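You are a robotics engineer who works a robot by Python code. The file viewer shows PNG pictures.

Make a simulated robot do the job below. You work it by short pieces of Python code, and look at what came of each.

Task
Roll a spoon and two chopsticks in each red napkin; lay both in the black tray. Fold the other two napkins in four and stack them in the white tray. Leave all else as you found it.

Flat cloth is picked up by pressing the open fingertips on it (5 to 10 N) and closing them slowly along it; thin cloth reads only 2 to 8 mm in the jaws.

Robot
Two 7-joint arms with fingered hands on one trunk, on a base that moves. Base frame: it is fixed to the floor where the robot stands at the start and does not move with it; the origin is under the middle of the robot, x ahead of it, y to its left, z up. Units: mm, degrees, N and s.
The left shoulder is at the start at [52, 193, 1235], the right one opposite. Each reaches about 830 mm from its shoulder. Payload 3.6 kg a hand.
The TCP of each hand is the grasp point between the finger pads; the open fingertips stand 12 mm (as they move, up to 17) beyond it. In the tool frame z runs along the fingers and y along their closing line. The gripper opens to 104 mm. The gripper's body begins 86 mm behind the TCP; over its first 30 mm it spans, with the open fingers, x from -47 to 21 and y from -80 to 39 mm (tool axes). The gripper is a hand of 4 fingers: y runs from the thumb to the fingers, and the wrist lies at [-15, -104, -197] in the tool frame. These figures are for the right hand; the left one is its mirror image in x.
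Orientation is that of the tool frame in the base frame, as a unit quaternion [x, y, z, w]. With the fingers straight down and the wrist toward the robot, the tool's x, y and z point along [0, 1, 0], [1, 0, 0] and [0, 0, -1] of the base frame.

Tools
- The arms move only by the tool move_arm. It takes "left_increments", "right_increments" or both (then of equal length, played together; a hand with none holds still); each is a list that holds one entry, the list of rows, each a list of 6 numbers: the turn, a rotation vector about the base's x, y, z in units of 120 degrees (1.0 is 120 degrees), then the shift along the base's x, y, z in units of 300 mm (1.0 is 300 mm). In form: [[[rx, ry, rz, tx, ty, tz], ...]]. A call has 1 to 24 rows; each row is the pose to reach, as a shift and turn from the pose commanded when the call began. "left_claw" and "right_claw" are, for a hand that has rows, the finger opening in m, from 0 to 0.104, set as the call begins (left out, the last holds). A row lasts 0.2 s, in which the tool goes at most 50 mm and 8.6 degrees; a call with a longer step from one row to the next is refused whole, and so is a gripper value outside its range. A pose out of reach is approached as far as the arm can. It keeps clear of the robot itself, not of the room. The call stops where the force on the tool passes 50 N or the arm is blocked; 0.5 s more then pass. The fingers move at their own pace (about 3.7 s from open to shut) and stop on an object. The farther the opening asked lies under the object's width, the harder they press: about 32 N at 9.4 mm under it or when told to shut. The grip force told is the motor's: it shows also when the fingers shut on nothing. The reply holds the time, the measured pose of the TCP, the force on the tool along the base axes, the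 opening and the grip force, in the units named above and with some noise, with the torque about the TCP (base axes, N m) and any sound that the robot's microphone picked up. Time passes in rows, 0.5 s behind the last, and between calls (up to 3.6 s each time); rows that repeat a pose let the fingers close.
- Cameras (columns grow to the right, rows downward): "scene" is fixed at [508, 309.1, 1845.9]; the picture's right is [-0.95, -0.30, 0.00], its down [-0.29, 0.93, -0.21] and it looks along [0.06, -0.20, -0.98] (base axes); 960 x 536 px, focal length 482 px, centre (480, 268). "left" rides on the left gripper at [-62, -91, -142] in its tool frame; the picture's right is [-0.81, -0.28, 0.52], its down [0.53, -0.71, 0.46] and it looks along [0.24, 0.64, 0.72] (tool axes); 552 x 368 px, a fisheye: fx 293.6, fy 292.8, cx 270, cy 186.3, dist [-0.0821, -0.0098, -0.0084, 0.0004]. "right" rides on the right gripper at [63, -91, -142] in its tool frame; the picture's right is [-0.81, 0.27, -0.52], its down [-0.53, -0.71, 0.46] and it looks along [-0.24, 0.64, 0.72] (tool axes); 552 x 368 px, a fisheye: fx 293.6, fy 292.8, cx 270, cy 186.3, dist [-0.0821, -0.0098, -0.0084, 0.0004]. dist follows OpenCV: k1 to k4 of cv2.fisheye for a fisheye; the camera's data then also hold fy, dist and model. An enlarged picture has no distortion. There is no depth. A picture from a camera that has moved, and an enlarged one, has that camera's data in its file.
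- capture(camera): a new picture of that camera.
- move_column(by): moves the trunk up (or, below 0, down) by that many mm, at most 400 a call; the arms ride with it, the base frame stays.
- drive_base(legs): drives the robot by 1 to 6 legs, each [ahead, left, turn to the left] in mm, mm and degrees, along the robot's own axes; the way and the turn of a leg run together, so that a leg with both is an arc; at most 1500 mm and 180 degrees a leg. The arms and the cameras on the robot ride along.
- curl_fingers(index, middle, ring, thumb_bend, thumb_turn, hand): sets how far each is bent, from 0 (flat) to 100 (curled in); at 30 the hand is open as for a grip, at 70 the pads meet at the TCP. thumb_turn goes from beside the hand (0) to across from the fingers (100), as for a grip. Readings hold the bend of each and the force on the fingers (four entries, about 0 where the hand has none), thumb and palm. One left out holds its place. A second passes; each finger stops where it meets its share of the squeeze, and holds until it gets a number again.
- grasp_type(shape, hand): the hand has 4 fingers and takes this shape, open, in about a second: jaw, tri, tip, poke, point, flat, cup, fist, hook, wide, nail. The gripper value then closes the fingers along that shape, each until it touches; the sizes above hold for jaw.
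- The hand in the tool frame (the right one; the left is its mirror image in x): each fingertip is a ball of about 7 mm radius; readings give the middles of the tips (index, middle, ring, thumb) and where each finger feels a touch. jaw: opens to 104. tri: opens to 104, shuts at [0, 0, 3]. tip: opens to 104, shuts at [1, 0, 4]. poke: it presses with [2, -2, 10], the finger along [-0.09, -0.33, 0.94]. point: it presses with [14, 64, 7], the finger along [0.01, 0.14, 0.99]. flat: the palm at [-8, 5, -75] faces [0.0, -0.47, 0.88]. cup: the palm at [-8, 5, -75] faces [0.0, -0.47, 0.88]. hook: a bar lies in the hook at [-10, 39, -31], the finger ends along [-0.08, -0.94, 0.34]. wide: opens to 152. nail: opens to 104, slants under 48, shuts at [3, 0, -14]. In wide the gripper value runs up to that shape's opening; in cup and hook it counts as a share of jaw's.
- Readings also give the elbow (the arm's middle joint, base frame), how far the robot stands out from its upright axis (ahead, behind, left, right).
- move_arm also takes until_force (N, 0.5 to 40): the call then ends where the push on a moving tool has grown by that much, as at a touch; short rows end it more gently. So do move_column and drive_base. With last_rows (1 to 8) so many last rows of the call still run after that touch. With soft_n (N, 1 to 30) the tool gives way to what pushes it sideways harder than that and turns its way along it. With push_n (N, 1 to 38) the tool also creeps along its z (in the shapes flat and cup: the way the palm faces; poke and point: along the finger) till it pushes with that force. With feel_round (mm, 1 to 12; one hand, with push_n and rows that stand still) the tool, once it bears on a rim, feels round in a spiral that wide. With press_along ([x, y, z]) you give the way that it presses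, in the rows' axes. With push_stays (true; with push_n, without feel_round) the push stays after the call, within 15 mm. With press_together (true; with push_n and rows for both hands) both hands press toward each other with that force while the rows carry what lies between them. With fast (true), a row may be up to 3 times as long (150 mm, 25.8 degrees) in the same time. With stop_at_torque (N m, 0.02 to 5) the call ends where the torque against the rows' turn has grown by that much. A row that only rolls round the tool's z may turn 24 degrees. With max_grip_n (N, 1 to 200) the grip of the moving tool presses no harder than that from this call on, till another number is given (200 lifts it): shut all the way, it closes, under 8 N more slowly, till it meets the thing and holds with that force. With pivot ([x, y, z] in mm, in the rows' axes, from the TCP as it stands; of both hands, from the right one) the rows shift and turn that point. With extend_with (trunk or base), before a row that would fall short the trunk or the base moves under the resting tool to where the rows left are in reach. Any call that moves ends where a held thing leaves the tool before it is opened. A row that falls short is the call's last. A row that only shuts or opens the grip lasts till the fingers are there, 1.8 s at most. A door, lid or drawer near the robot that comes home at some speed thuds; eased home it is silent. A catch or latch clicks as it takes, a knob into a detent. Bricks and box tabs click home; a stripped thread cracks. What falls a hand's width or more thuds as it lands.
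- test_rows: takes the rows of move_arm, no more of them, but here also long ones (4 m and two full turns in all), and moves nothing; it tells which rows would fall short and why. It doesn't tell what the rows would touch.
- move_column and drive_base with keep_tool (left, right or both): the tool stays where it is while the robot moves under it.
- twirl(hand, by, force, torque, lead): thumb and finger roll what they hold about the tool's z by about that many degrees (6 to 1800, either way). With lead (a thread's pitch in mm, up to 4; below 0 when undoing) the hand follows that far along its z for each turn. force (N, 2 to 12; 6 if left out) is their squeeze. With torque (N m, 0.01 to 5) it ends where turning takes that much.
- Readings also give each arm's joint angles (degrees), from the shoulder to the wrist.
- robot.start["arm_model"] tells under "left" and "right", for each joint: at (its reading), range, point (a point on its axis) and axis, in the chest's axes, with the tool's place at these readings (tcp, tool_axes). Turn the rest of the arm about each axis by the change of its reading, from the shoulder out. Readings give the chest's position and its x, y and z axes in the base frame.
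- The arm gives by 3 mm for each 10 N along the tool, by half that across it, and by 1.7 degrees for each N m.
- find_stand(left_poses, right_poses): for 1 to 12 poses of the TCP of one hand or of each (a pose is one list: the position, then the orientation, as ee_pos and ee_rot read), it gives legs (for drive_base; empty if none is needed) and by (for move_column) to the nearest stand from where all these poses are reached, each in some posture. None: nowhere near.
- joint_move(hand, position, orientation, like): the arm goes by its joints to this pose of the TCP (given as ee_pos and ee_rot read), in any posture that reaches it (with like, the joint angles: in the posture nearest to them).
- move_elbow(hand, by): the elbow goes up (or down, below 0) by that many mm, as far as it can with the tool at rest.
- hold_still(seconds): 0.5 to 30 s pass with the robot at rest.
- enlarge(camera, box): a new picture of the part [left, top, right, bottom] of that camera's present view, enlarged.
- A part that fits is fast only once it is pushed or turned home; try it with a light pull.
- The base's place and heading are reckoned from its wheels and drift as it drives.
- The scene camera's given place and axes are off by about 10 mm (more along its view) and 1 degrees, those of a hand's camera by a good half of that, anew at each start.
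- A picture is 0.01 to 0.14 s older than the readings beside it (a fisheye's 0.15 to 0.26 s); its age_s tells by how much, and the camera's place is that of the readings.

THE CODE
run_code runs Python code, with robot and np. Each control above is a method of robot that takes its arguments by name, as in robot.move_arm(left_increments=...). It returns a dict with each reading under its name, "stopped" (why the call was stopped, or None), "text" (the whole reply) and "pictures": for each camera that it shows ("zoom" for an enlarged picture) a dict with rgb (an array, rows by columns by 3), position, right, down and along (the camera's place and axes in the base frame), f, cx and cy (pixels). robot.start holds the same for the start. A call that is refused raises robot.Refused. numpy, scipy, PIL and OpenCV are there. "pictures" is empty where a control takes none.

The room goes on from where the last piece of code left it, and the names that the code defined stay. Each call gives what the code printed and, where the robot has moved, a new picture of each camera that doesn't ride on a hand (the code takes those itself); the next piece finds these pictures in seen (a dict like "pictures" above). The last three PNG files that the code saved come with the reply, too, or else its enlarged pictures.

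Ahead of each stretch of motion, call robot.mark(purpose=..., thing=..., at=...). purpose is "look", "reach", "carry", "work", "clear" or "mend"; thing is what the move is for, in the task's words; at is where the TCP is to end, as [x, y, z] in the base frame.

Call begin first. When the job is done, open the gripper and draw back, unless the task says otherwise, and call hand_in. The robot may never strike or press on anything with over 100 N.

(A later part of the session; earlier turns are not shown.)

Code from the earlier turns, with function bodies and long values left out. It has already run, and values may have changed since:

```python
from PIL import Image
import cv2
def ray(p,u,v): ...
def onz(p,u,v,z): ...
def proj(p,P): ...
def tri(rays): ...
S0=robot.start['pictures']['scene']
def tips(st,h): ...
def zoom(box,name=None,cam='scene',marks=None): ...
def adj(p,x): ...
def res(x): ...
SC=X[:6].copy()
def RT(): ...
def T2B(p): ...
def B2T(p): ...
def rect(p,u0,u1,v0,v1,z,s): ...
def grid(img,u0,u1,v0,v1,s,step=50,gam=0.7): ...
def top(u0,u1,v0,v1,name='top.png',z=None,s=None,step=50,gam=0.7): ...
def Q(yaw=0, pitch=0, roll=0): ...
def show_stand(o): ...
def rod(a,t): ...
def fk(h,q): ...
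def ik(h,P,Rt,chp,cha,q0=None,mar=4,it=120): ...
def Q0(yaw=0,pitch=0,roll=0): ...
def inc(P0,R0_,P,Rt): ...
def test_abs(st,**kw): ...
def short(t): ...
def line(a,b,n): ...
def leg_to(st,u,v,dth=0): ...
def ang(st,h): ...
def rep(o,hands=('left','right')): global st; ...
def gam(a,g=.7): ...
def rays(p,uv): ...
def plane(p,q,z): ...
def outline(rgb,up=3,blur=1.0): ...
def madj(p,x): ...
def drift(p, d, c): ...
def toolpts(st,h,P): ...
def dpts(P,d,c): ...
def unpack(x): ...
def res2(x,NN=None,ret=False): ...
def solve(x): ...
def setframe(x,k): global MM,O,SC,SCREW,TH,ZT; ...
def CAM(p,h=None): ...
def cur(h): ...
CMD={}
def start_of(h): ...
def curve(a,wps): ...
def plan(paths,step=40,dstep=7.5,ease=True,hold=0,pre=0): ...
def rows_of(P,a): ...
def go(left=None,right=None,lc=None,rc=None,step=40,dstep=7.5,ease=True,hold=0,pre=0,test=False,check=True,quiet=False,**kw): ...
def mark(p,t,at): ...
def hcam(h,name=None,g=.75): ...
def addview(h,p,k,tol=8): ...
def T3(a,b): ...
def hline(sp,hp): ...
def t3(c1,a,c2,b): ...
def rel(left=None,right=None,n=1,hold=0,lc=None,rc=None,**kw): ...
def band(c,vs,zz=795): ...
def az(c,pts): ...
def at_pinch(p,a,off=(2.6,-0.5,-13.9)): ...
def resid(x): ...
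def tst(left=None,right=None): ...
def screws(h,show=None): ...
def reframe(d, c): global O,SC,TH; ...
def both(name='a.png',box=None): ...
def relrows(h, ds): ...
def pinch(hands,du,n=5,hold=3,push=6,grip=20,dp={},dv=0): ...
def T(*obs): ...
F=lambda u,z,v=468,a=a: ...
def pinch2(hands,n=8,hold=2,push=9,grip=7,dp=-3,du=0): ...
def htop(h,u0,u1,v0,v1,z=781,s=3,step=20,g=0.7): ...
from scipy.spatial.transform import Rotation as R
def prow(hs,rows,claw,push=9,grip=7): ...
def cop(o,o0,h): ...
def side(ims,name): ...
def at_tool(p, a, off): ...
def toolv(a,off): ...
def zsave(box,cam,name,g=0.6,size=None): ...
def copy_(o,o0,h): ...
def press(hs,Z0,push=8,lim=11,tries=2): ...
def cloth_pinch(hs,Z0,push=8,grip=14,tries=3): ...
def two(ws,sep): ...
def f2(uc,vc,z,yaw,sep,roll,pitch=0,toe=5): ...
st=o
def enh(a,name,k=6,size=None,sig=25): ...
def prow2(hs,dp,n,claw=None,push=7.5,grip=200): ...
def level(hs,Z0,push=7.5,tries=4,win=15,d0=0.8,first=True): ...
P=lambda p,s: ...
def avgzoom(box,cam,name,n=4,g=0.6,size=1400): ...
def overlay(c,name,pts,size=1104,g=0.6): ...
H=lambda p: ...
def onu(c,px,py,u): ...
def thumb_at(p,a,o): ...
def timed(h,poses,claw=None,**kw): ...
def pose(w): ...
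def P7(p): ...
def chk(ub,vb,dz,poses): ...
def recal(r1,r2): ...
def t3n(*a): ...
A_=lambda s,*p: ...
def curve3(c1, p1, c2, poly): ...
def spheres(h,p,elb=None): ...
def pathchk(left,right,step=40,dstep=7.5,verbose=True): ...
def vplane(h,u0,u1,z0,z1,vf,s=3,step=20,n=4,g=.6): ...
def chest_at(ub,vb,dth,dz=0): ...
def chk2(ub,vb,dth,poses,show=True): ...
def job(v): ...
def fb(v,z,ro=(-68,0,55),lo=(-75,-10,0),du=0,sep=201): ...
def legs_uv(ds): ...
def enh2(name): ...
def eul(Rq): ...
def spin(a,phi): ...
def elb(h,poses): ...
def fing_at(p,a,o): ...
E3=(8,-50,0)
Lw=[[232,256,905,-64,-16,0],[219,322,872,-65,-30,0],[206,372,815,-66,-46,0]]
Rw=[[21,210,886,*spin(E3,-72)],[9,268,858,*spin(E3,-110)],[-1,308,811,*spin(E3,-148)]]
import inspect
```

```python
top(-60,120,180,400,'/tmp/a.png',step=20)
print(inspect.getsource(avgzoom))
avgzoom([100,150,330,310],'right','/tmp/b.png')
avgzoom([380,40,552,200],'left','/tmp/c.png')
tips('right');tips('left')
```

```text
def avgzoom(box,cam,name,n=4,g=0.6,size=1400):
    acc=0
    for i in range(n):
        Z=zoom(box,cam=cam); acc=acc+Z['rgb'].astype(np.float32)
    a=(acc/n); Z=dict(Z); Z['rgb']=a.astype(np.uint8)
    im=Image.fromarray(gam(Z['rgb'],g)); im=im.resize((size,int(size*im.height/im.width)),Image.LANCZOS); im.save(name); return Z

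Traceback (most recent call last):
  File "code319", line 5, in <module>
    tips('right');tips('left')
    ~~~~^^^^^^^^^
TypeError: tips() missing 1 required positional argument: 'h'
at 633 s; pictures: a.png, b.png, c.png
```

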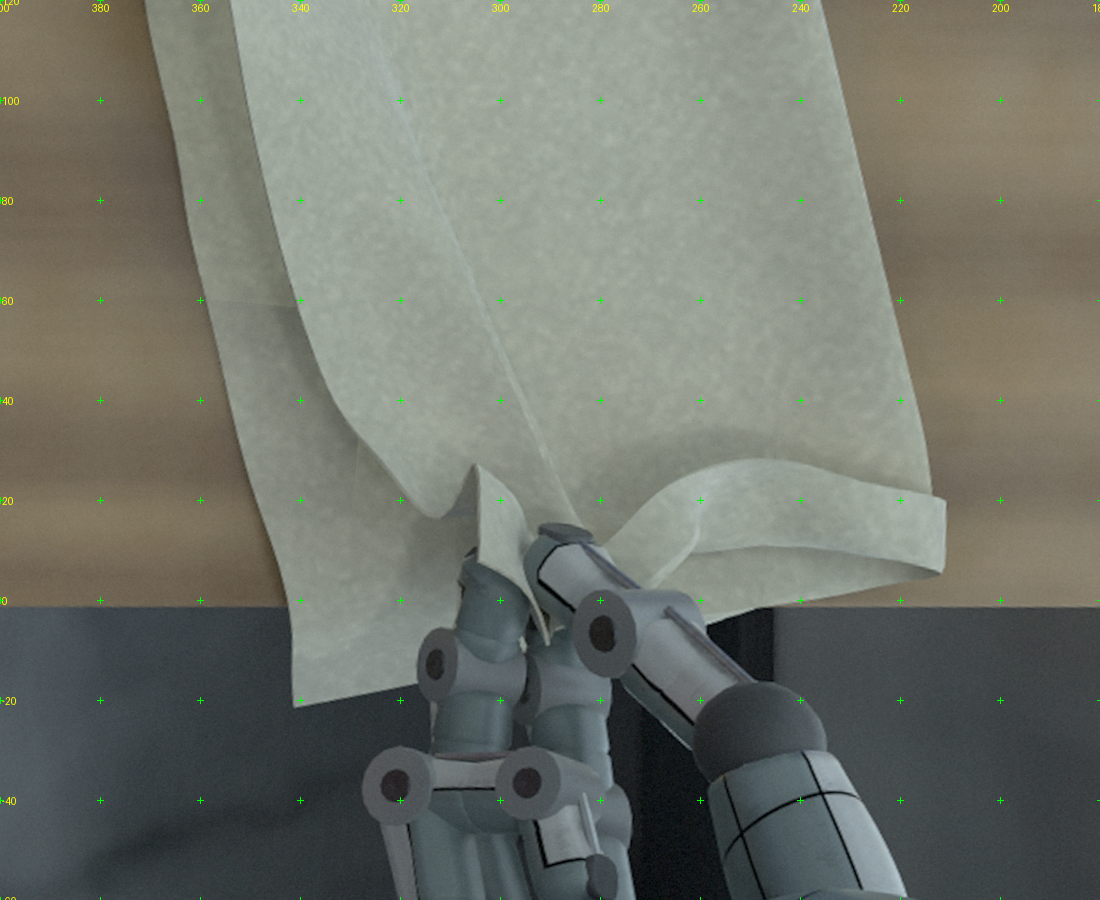

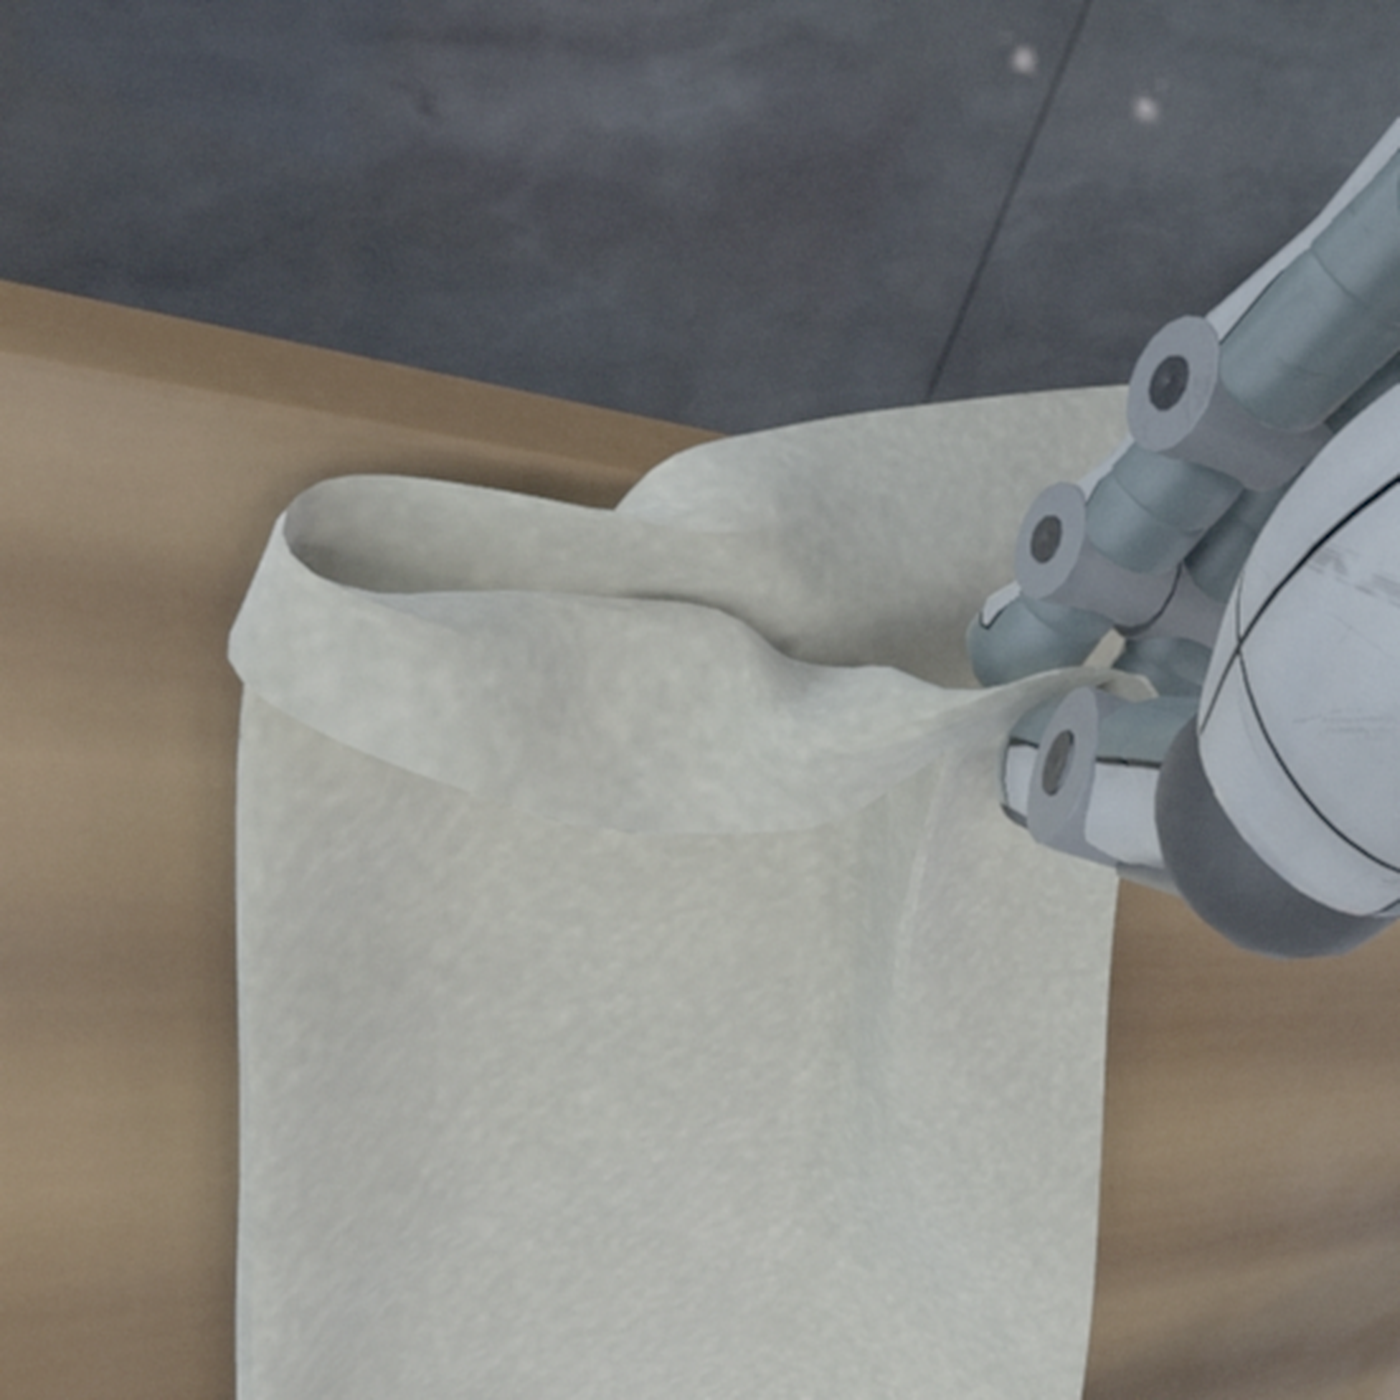

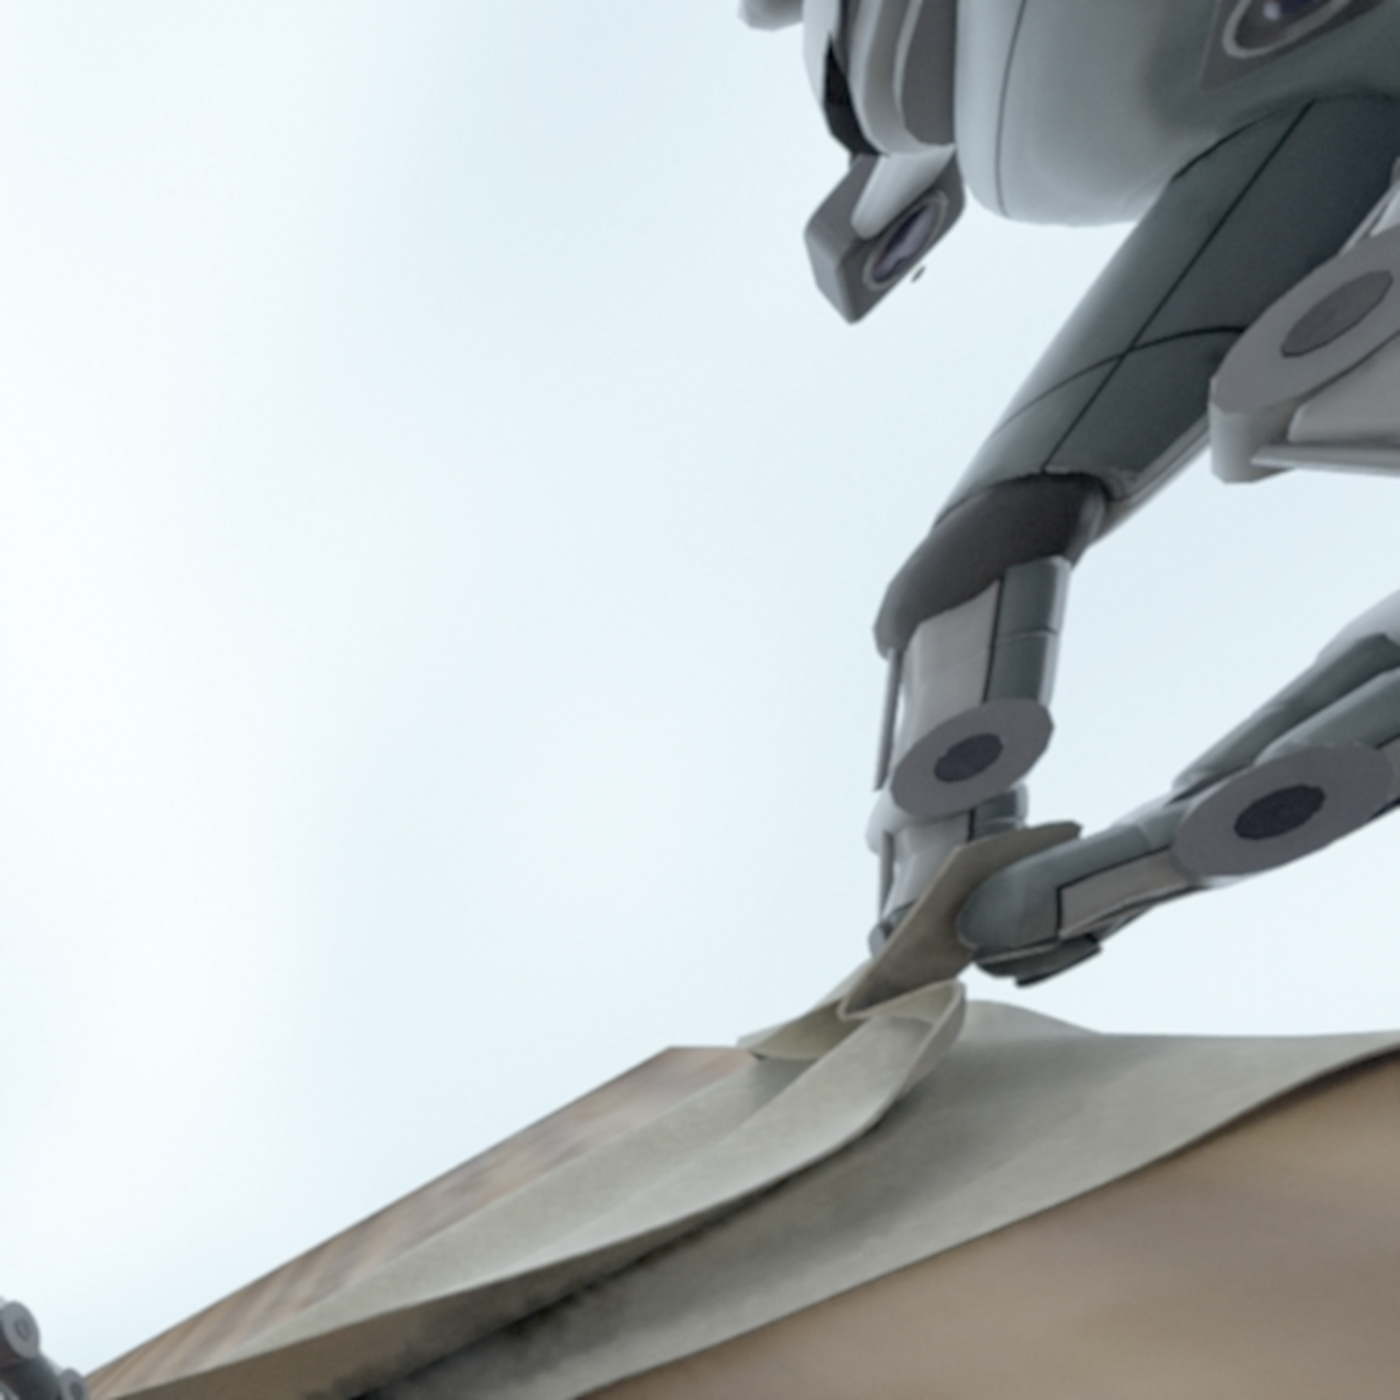

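```python
S=adj(S0,SC)
c=proj(S,T2B([[u,v,800] for u in(-40,60) for v in(200,350)]));a=c.min(0);b=c.max(0);print(a,b)
Zs=avgzoom([a[0]-3,a[1]-3,b[0]+3,b[1]+3],'scene','/tmp/a.png',n=8,g=1)
Zr=avgzoom([130,200,300,290],'right','/tmp/b.png',n=10,g=1)
def stretch(Z,name,lo=None,hi=None,size=1400,blur=1.5):
    g=cv2.cvtColor(Z['rgb'],cv2.COLOR_RGB2GRAY).astype(np.float32);g=cv2.GaussianBlur(g,(0,0),blur)
    bg=cv2.GaussianBlur(g,(0,0),25);d=np.clip(128+(g-bg)*5+(bg-bg.mean())*.8,0,255).astype(np.uint8)
    im=Image.fromarray(d);im.resize((size,int(size*im.height/im.width)),Image.LANCZOS).save(name)
stretch(Zs,'/tmp/a.png',size=1000);stretch(Zr,'/tmp/b.png')
print(Zs['rgb'].shape,Zr['rgb'].shape)
```

```text
[504.9 136.4] [553.6 199.7]
(536, 960, 3) (552, 552, 3)
at 633 s; pictures: a.png, b.png
```

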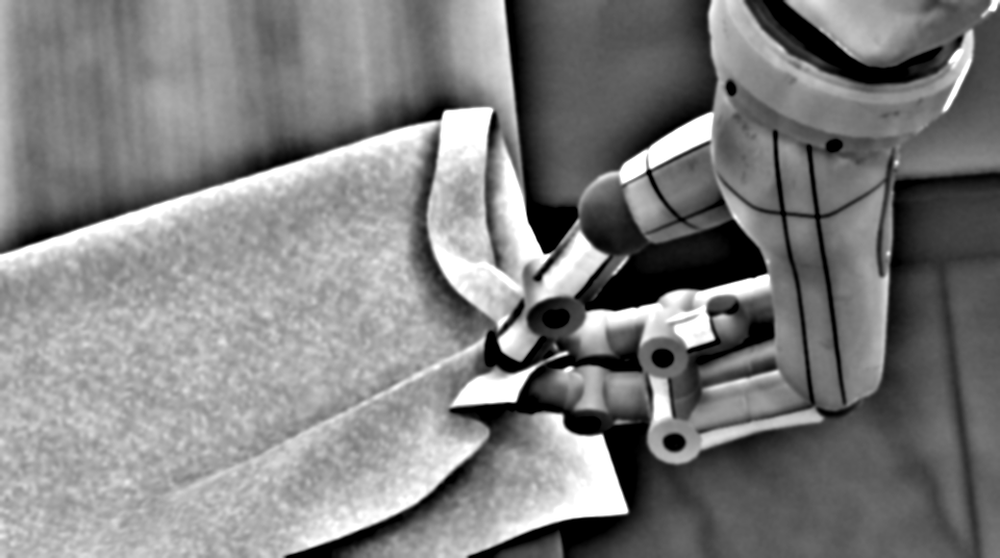

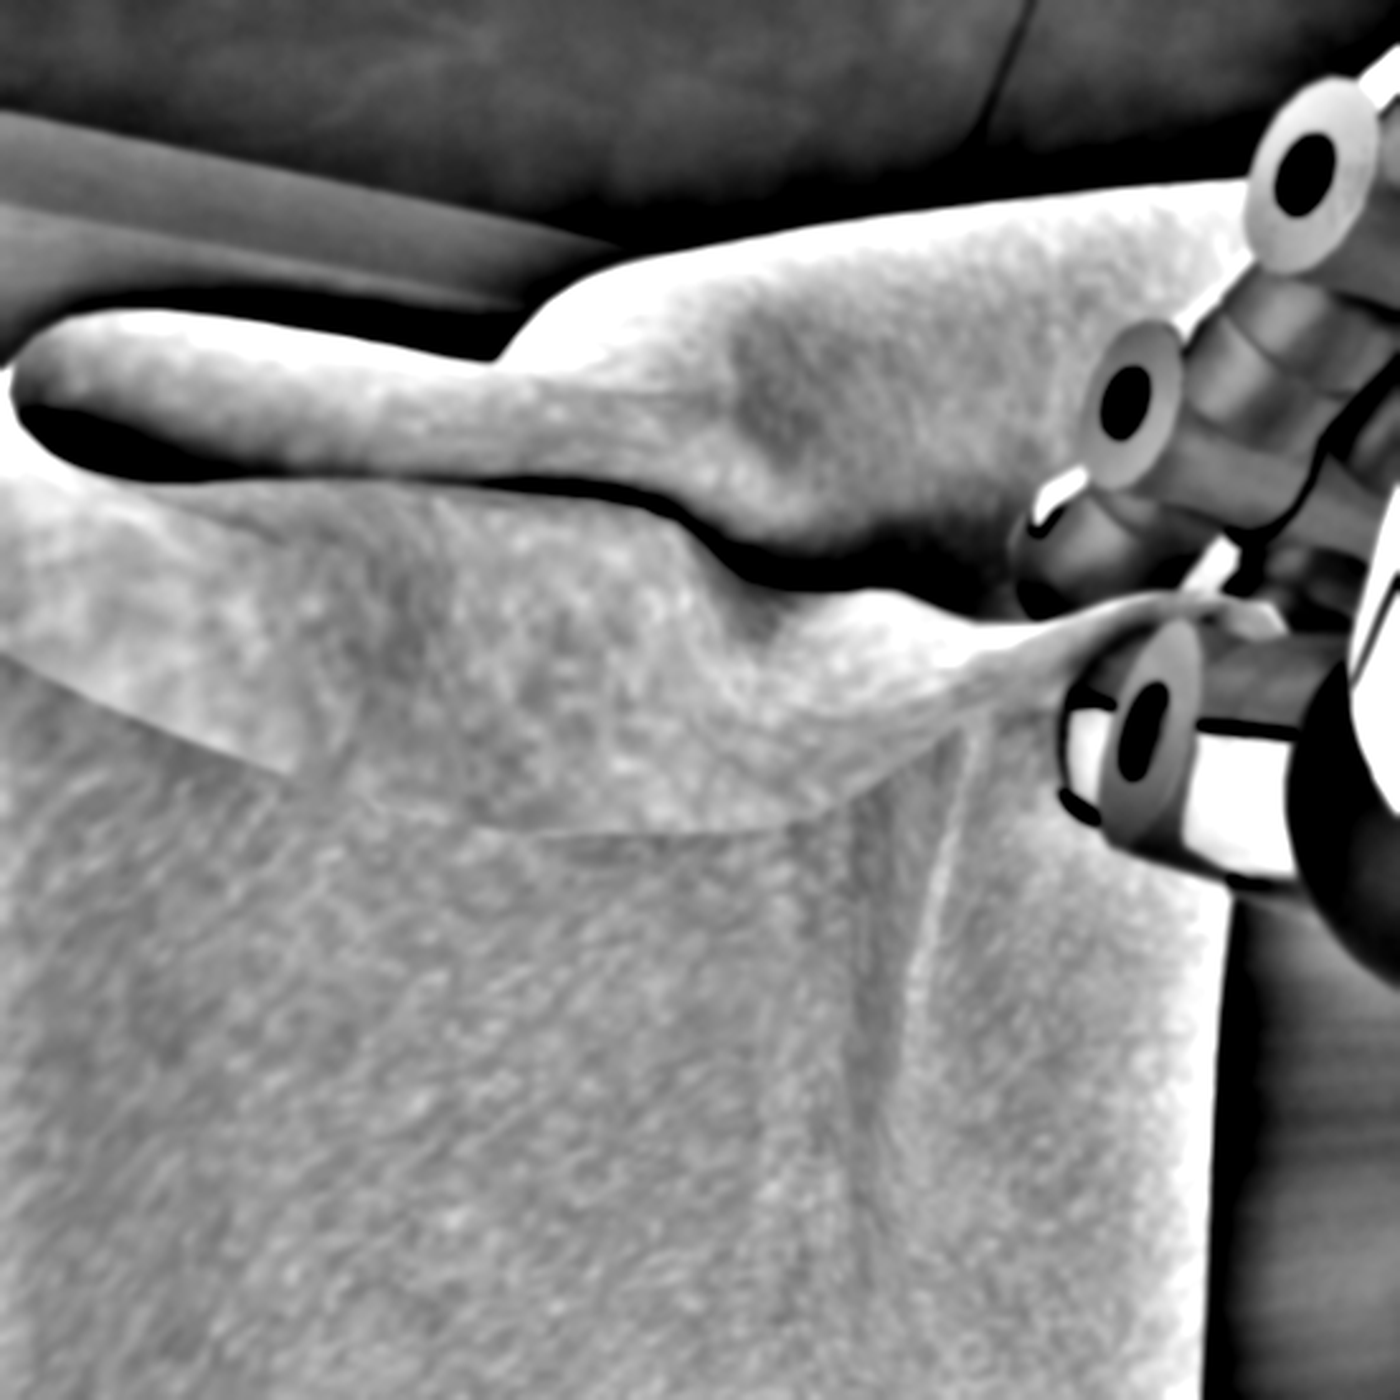

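```python
Zl=avgzoom([380,40,552,200],'left','/tmp/c.png',n=6)
cs=CAM(Zs);cl=CAM(Zl,'left');cr=CAM(Zr,'right')
f1=960/1000;f3=552/1400
Rm=Q(*cur('right')[3:]);Rm=R.from_quat(st['right_ee_rot'])
for n_,a,b in [('P1',(570,352),(1080,822)),('P2',(520,403),(955,845)),('P3',(450,408),(845,1005)),('P4',(488,428),(960,985))]:
    X,e=t3(cs,A_(f1,*a),cl,A_(f3,*b));print(n_,X.round(1),np.round(e,1),'tool',Rm.inv().apply(T2B(X)-np.array(st['right_ee_pos'])).round(1))
print(B2T(tips(st,'right')).round(1)); print(B2T(tips(st,'left')).round(1))
hem=[(0,655),(150,725),(300,780),(500,832),(750,830),(830,805),(950,735)]
for a in [(443,111),(435,170),(428,220),(440,275),(480,310)]:
    X,e=curve3(cs,A_(f1,*a),cr,np.array(hem)*f3);print('hem',X.round(1),np.round(e,1))
cre=[(15,400),(60,455),(150,485),(400,480),(650,505),(750,585),(880,590)]
for a in [(492,110),(487,170),(490,230),(500,262)]:
    X,e=curve3(cs,A_(f1,*a),cr,np.array(cre)*f3);print('crease',X.round(1),np.round(e,1))
```

```text
P1 [ -4.3 306.5 819.7] [0.1 0.1] tool [-0.6 -4.8 -7.8]
P2 [ 12.8 323.7 828.8] [0.6 0.6] tool [-23.4 -13.5   1.2]
P3 [ 29.8 317.8 813. ] [0.6 0.6] tool [-15.4 -16.3  23.6]
P4 [ 19.4 322.8 807.9] [0.2 0.2] tool [-15.5  -4.4  19.6]
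[[ -1.6 301.4 805.3]
 [  3.3 315.3 814.1]
 [-43.7 322.9 866.2]
 [  7.4 303.6 817.9]]
[[197.4 363.8 813.9]
 [215.2 372.9 812.5]
 [207.6 429.1 858.9]
 [204.7 373.3 808.8]]
hem [ 22.  222.  800.8] [0.8 0.8]
hem [ 26.9 241.2 804.5] [0. 0.]
hem [ 30.5 256.6 805. ] [0.1 0.1]
hem [ 28.9 274.7 807.1] [0.1 0.1]
hem [ 18.8 287.9 810.7] [0. 0.]
crease [  6.8 219.6 793.6] [0.8 0.8]
crease [ 10.5 237.3 792.8] [0.1 0.1]
crease [ 11.  254.  788.1] [0.1 0.1]
crease [  9.3 265.5 791. ] [0. 0.]
at 633 s; pictures: c.png
```

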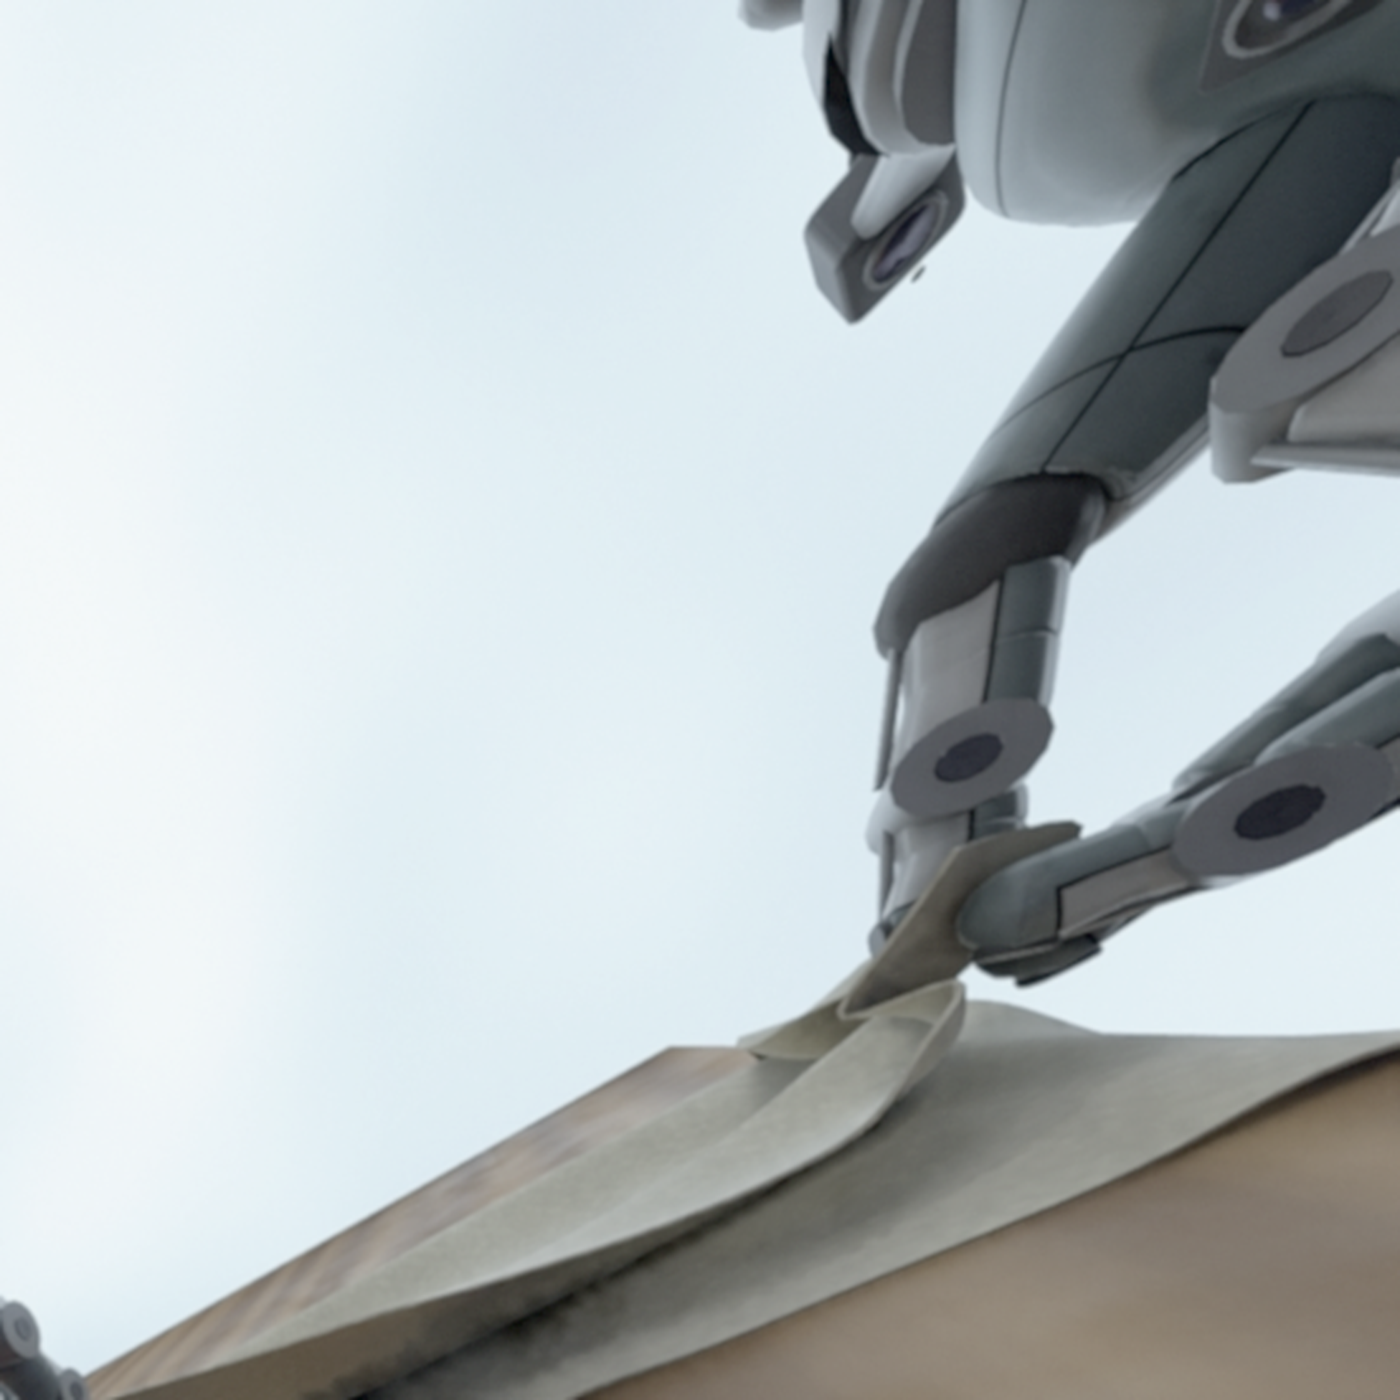

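```python
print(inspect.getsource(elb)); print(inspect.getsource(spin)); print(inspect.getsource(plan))
for E,ph in [((22,-75,0),-165),((18,-72,0),-170),((12,-75,0),-172),((25,-78,0),-178)]:
    p=[-19,317,801,*spin(E,ph)]
    print(E,ph,np.round(p,1)); elb('right',[p]); go(right=[p],test=True)
print(B2T(np.array(st['right_elbow'])) if 'right_elbow' in st else [k_ for k_ in st if 'elbow' in k_])
```

```text
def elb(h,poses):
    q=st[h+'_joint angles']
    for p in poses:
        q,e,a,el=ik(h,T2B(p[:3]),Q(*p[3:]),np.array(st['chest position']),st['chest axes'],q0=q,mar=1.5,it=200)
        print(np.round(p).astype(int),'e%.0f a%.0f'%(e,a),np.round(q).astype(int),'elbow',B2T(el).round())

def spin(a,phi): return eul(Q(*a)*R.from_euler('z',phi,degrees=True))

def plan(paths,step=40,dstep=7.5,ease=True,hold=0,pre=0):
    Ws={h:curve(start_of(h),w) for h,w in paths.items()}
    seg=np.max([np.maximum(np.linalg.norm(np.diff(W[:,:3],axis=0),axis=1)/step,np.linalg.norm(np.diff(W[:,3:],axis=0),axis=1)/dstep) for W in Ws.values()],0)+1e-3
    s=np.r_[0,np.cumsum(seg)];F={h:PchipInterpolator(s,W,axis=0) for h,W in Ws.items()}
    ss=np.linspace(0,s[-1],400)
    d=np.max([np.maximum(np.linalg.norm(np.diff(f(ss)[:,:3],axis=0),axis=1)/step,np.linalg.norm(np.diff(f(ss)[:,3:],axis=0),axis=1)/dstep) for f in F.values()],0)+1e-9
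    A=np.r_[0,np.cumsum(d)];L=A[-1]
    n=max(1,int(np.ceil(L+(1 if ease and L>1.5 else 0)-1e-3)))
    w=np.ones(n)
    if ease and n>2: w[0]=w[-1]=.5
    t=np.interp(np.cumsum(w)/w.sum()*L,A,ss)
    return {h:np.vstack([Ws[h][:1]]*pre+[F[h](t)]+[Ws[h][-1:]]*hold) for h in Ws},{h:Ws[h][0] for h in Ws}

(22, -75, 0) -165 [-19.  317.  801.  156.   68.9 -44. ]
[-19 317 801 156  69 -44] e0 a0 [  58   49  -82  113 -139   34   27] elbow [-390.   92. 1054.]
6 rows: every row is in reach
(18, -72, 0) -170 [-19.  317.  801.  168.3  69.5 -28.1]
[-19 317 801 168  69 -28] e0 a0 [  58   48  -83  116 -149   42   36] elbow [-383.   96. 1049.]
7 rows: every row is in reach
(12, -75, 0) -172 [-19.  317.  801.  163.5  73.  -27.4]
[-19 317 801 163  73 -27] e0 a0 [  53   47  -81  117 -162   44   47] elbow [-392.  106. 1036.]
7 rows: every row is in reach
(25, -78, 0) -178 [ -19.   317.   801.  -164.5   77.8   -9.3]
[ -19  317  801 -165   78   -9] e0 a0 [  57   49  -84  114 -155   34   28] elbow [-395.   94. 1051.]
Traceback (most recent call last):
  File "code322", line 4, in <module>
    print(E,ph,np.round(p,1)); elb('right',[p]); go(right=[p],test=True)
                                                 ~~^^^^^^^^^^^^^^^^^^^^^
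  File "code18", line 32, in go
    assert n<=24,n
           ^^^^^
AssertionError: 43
at 633 s; pictures: scene
```

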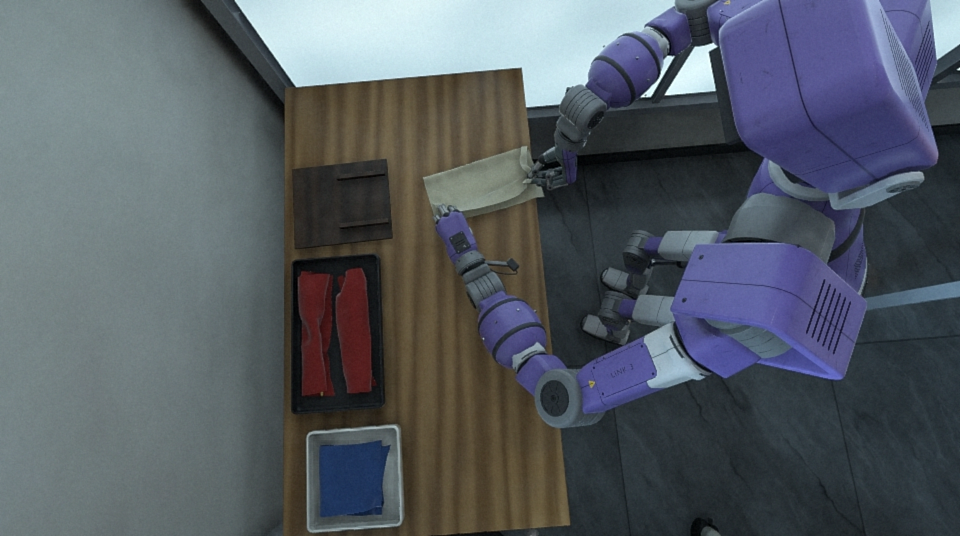

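```python
p=[-19,317,801,*spin((22,-75,0),-166)]
mark('work','beige napkin: draw the near corner flat',p[:3])
go(right=[p],step=8,hold=1)
top(-80,120,180,400,'/tmp/a.png',step=20)
both('/tmp/b.png')
avgzoom([380,40,552,200],'left','/tmp/c.png',size=900)
```

```text
t 634.3 stopped: None base [-349.   543.3] -29.6
  right [-19.5 318.  802. ] [157.6  69.5 -42.6] F [-0.5  0.2 -0.8] open 0.0 grip 11.9 ff [0.0, 0.0, 0.0, 0.1, 0.0, 0.0] q [  58.   50.  -83.  114. -141.   34.   28.]
  > right joints allow a turn about the tool's z of: [20.0, -20.0]
  > stops so far: 1
at 634 s; pictures: scene, a.png, b.png, c.png
```

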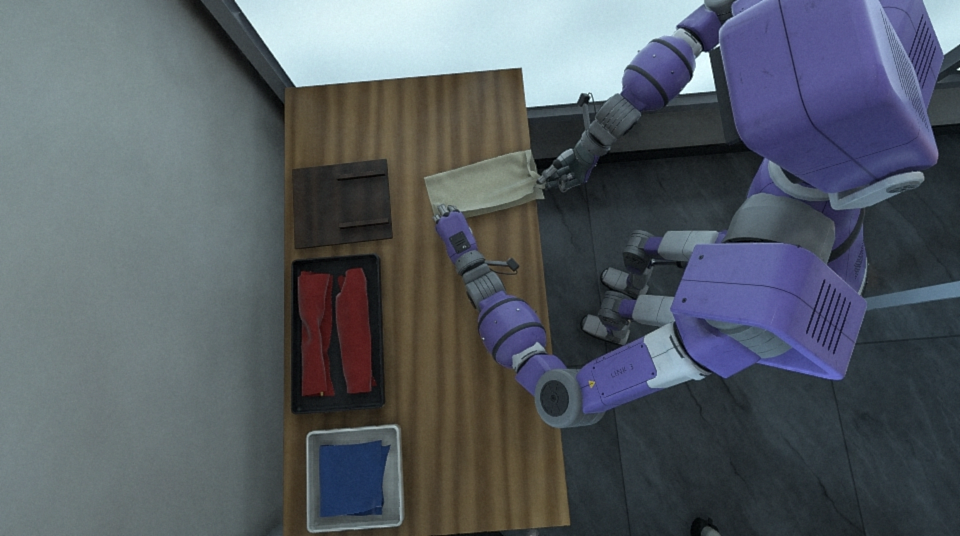

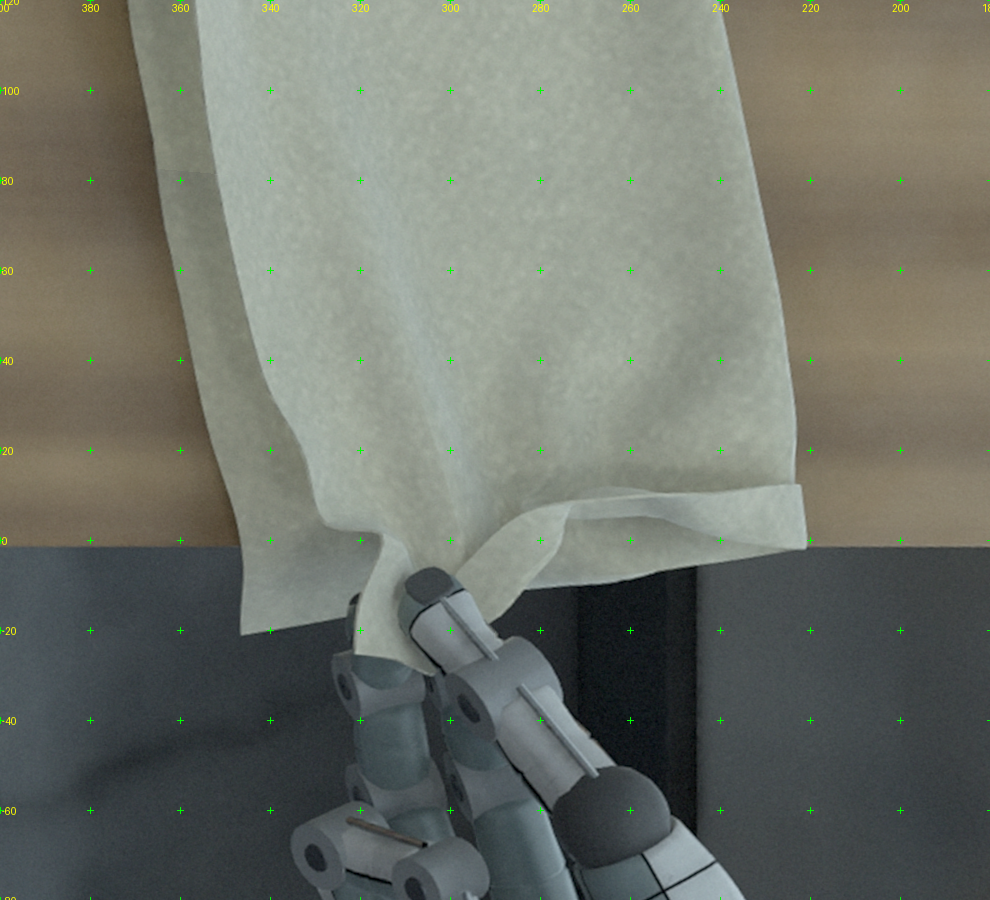

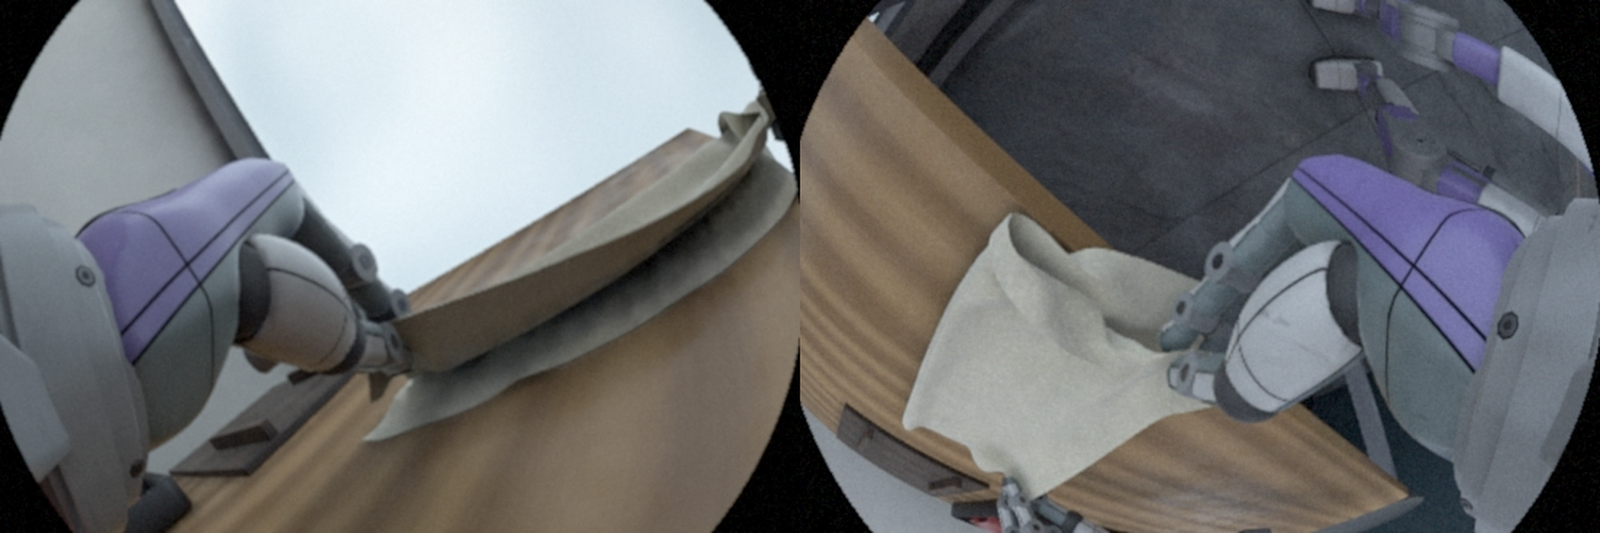

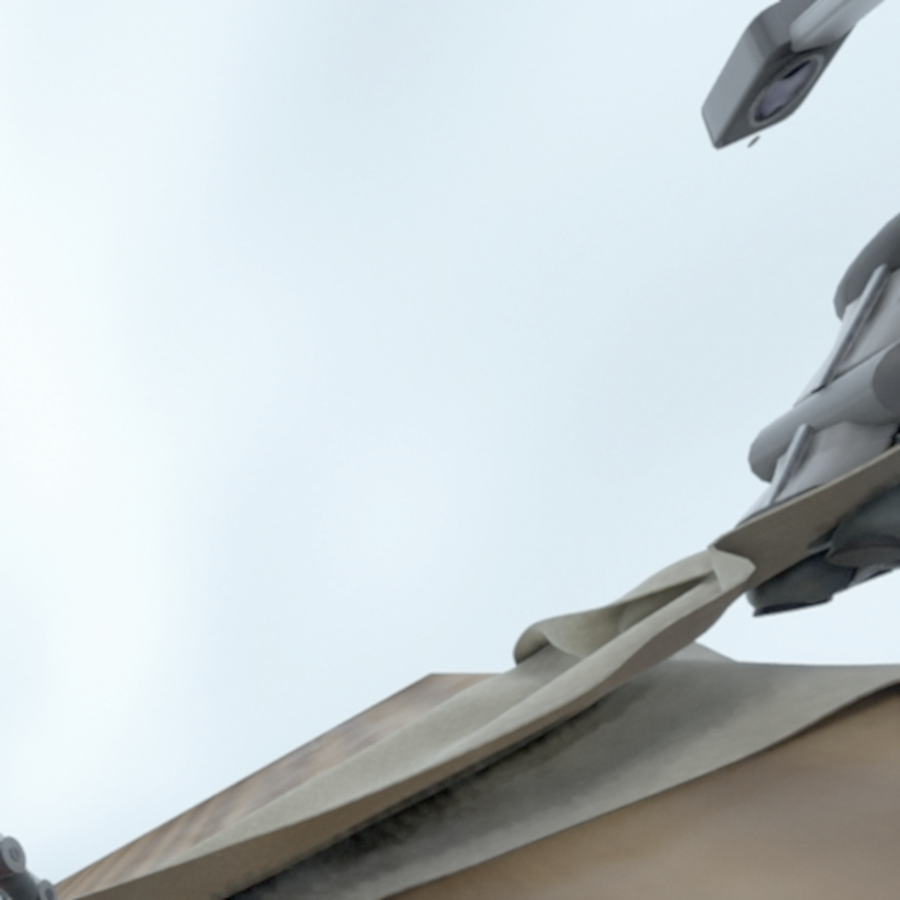

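```python
r0=np.array(CMD['right']);l0=np.array(CMD['left']);print(r0,l0)
Lr=[[205,378,811,-66,-46,0],[203,392,815,-64,-46,0],[195,425,828,-58,-46,0]]
Rr=[[-21,320,803,*r0[3:]],[-32,323,806,*r0[3:]],[-64,322,816,*r0[3:]]]
mark('clear','beige napkin: let go after first fold',[-64,322,816])
go(left=Lr,right=Rr,lc=24,rc=22,step=9)
top(-80,320,150,450,'/tmp/a.png',step=20)
both('/tmp/b.png')
```

```text
[-19.  317.  801.  158.1  69.6 -42.1] [206. 372. 815. -66. -46.   0.]
t 636.3 stopped: None base [-349.   543.3] -29.6
  left [194.3 425.8 828.9] [-57.7 -45.8  -0.2] F [-0.2 -1.  -0.6] open 25.6 grip 0.1 ff [0.0, 0.0, 0.0, 0.0, 0.0, 0.0] q [ 32.  47. -44.  91.  59.  14. -15.]
  right [-64.4 322.  816.7] [157.9  69.5 -42.1] F [-0.6  0.2 -0.4] open 21.2 grip 0.0 ff [0.0, 0.0, 0.0, 0.0, 0.0, 0.0] q [  53.   56.  -81.  123. -147.   36.   32.]
  > left joints allow a turn about the tool's z of: [260.0, -10.0]
  > right joints allow a turn about the tool's z of: [20.0, -10.0]
  > stops so far: 1
at 636 s; pictures: scene, a.png, b.png
```

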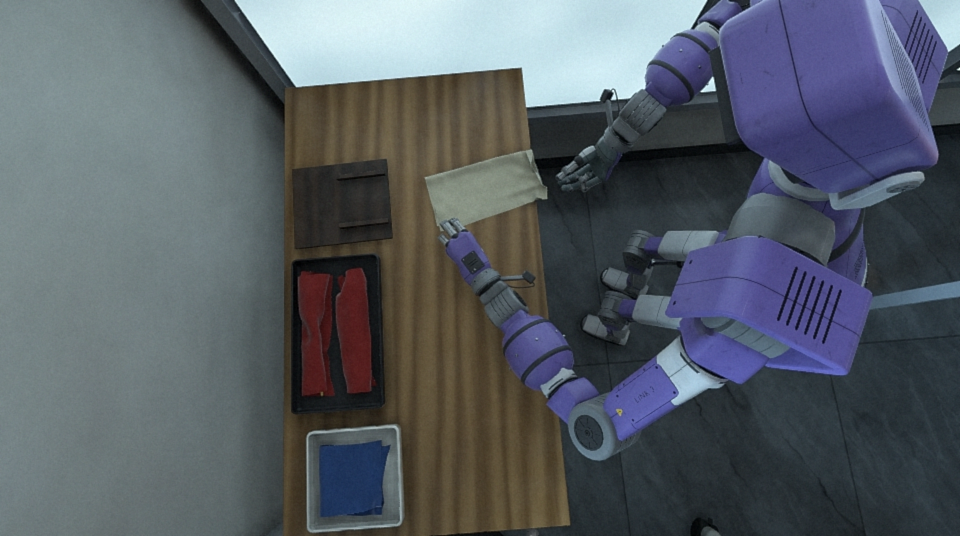

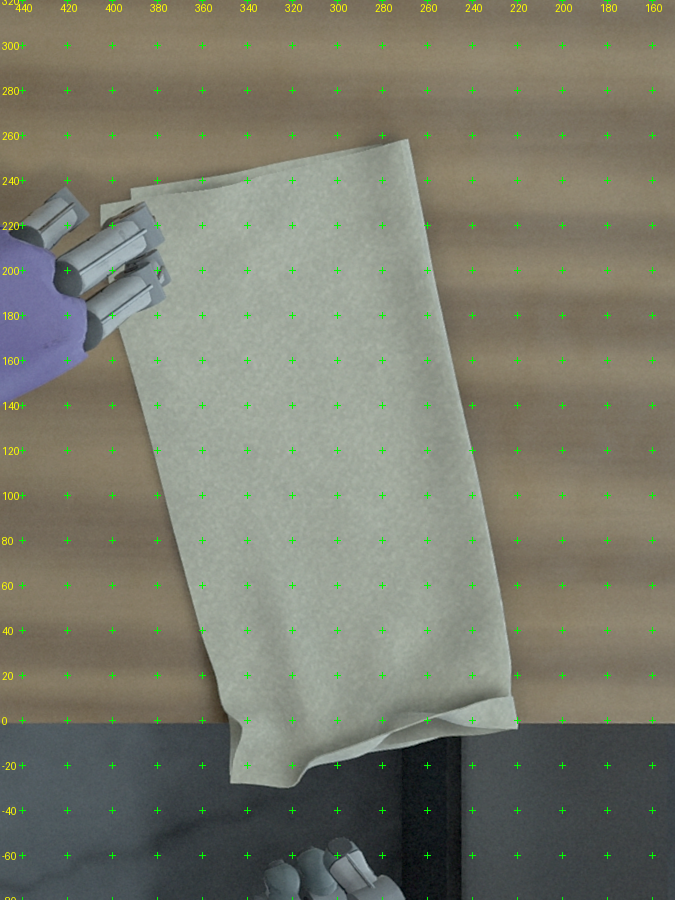

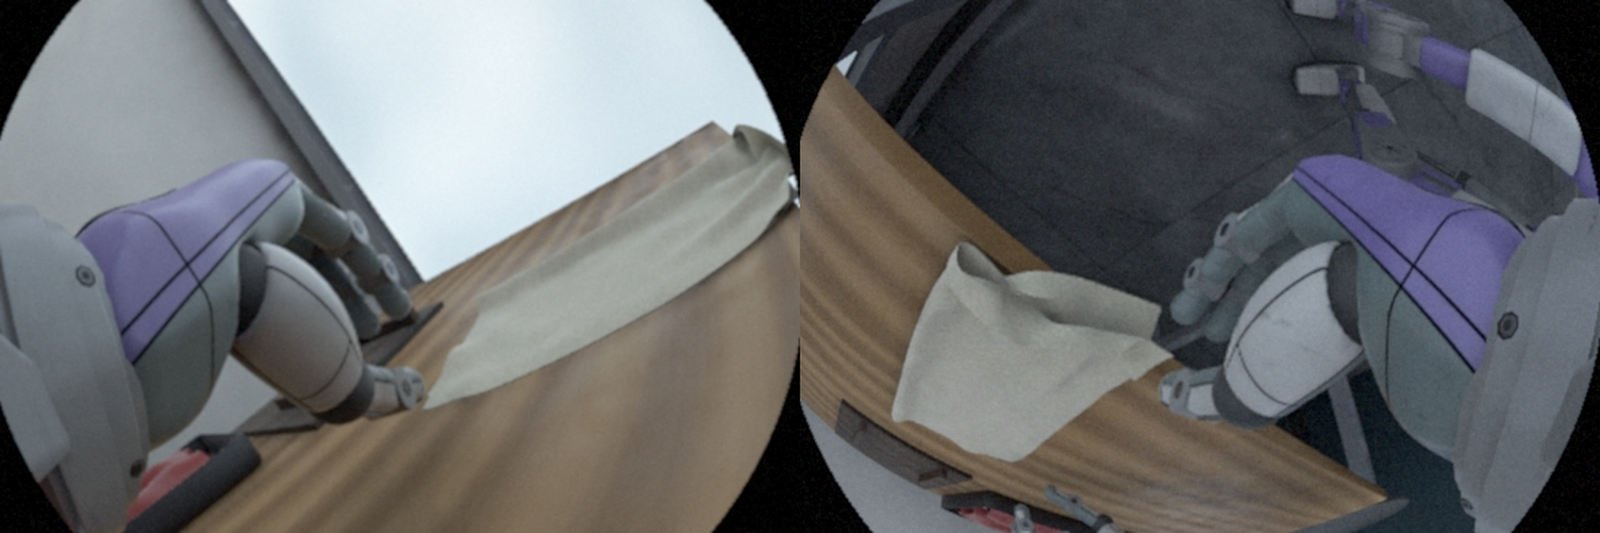

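```python
S=adj(S0,SC)
c=proj(S,T2B([[u,v,790] for u in(-40,40) for v in(210,360)]));a=c.min(0);b=c.max(0)
Zs=avgzoom([a[0]-3,a[1]-3,b[0]+3,b[1]+3],'scene','/tmp/a.png',n=8,g=1)
Zr=avgzoom([90,155,270,275],'right','/tmp/b.png',n=8,g=.8)
stretch(Zs,'/tmp/a.png',size=1400)
Zl=avgzoom([450,70,552,180],'left','/tmp/c.png',n=6,size=900)
```

```text
at 636 s; pictures: b.png, a.png, c.png
```

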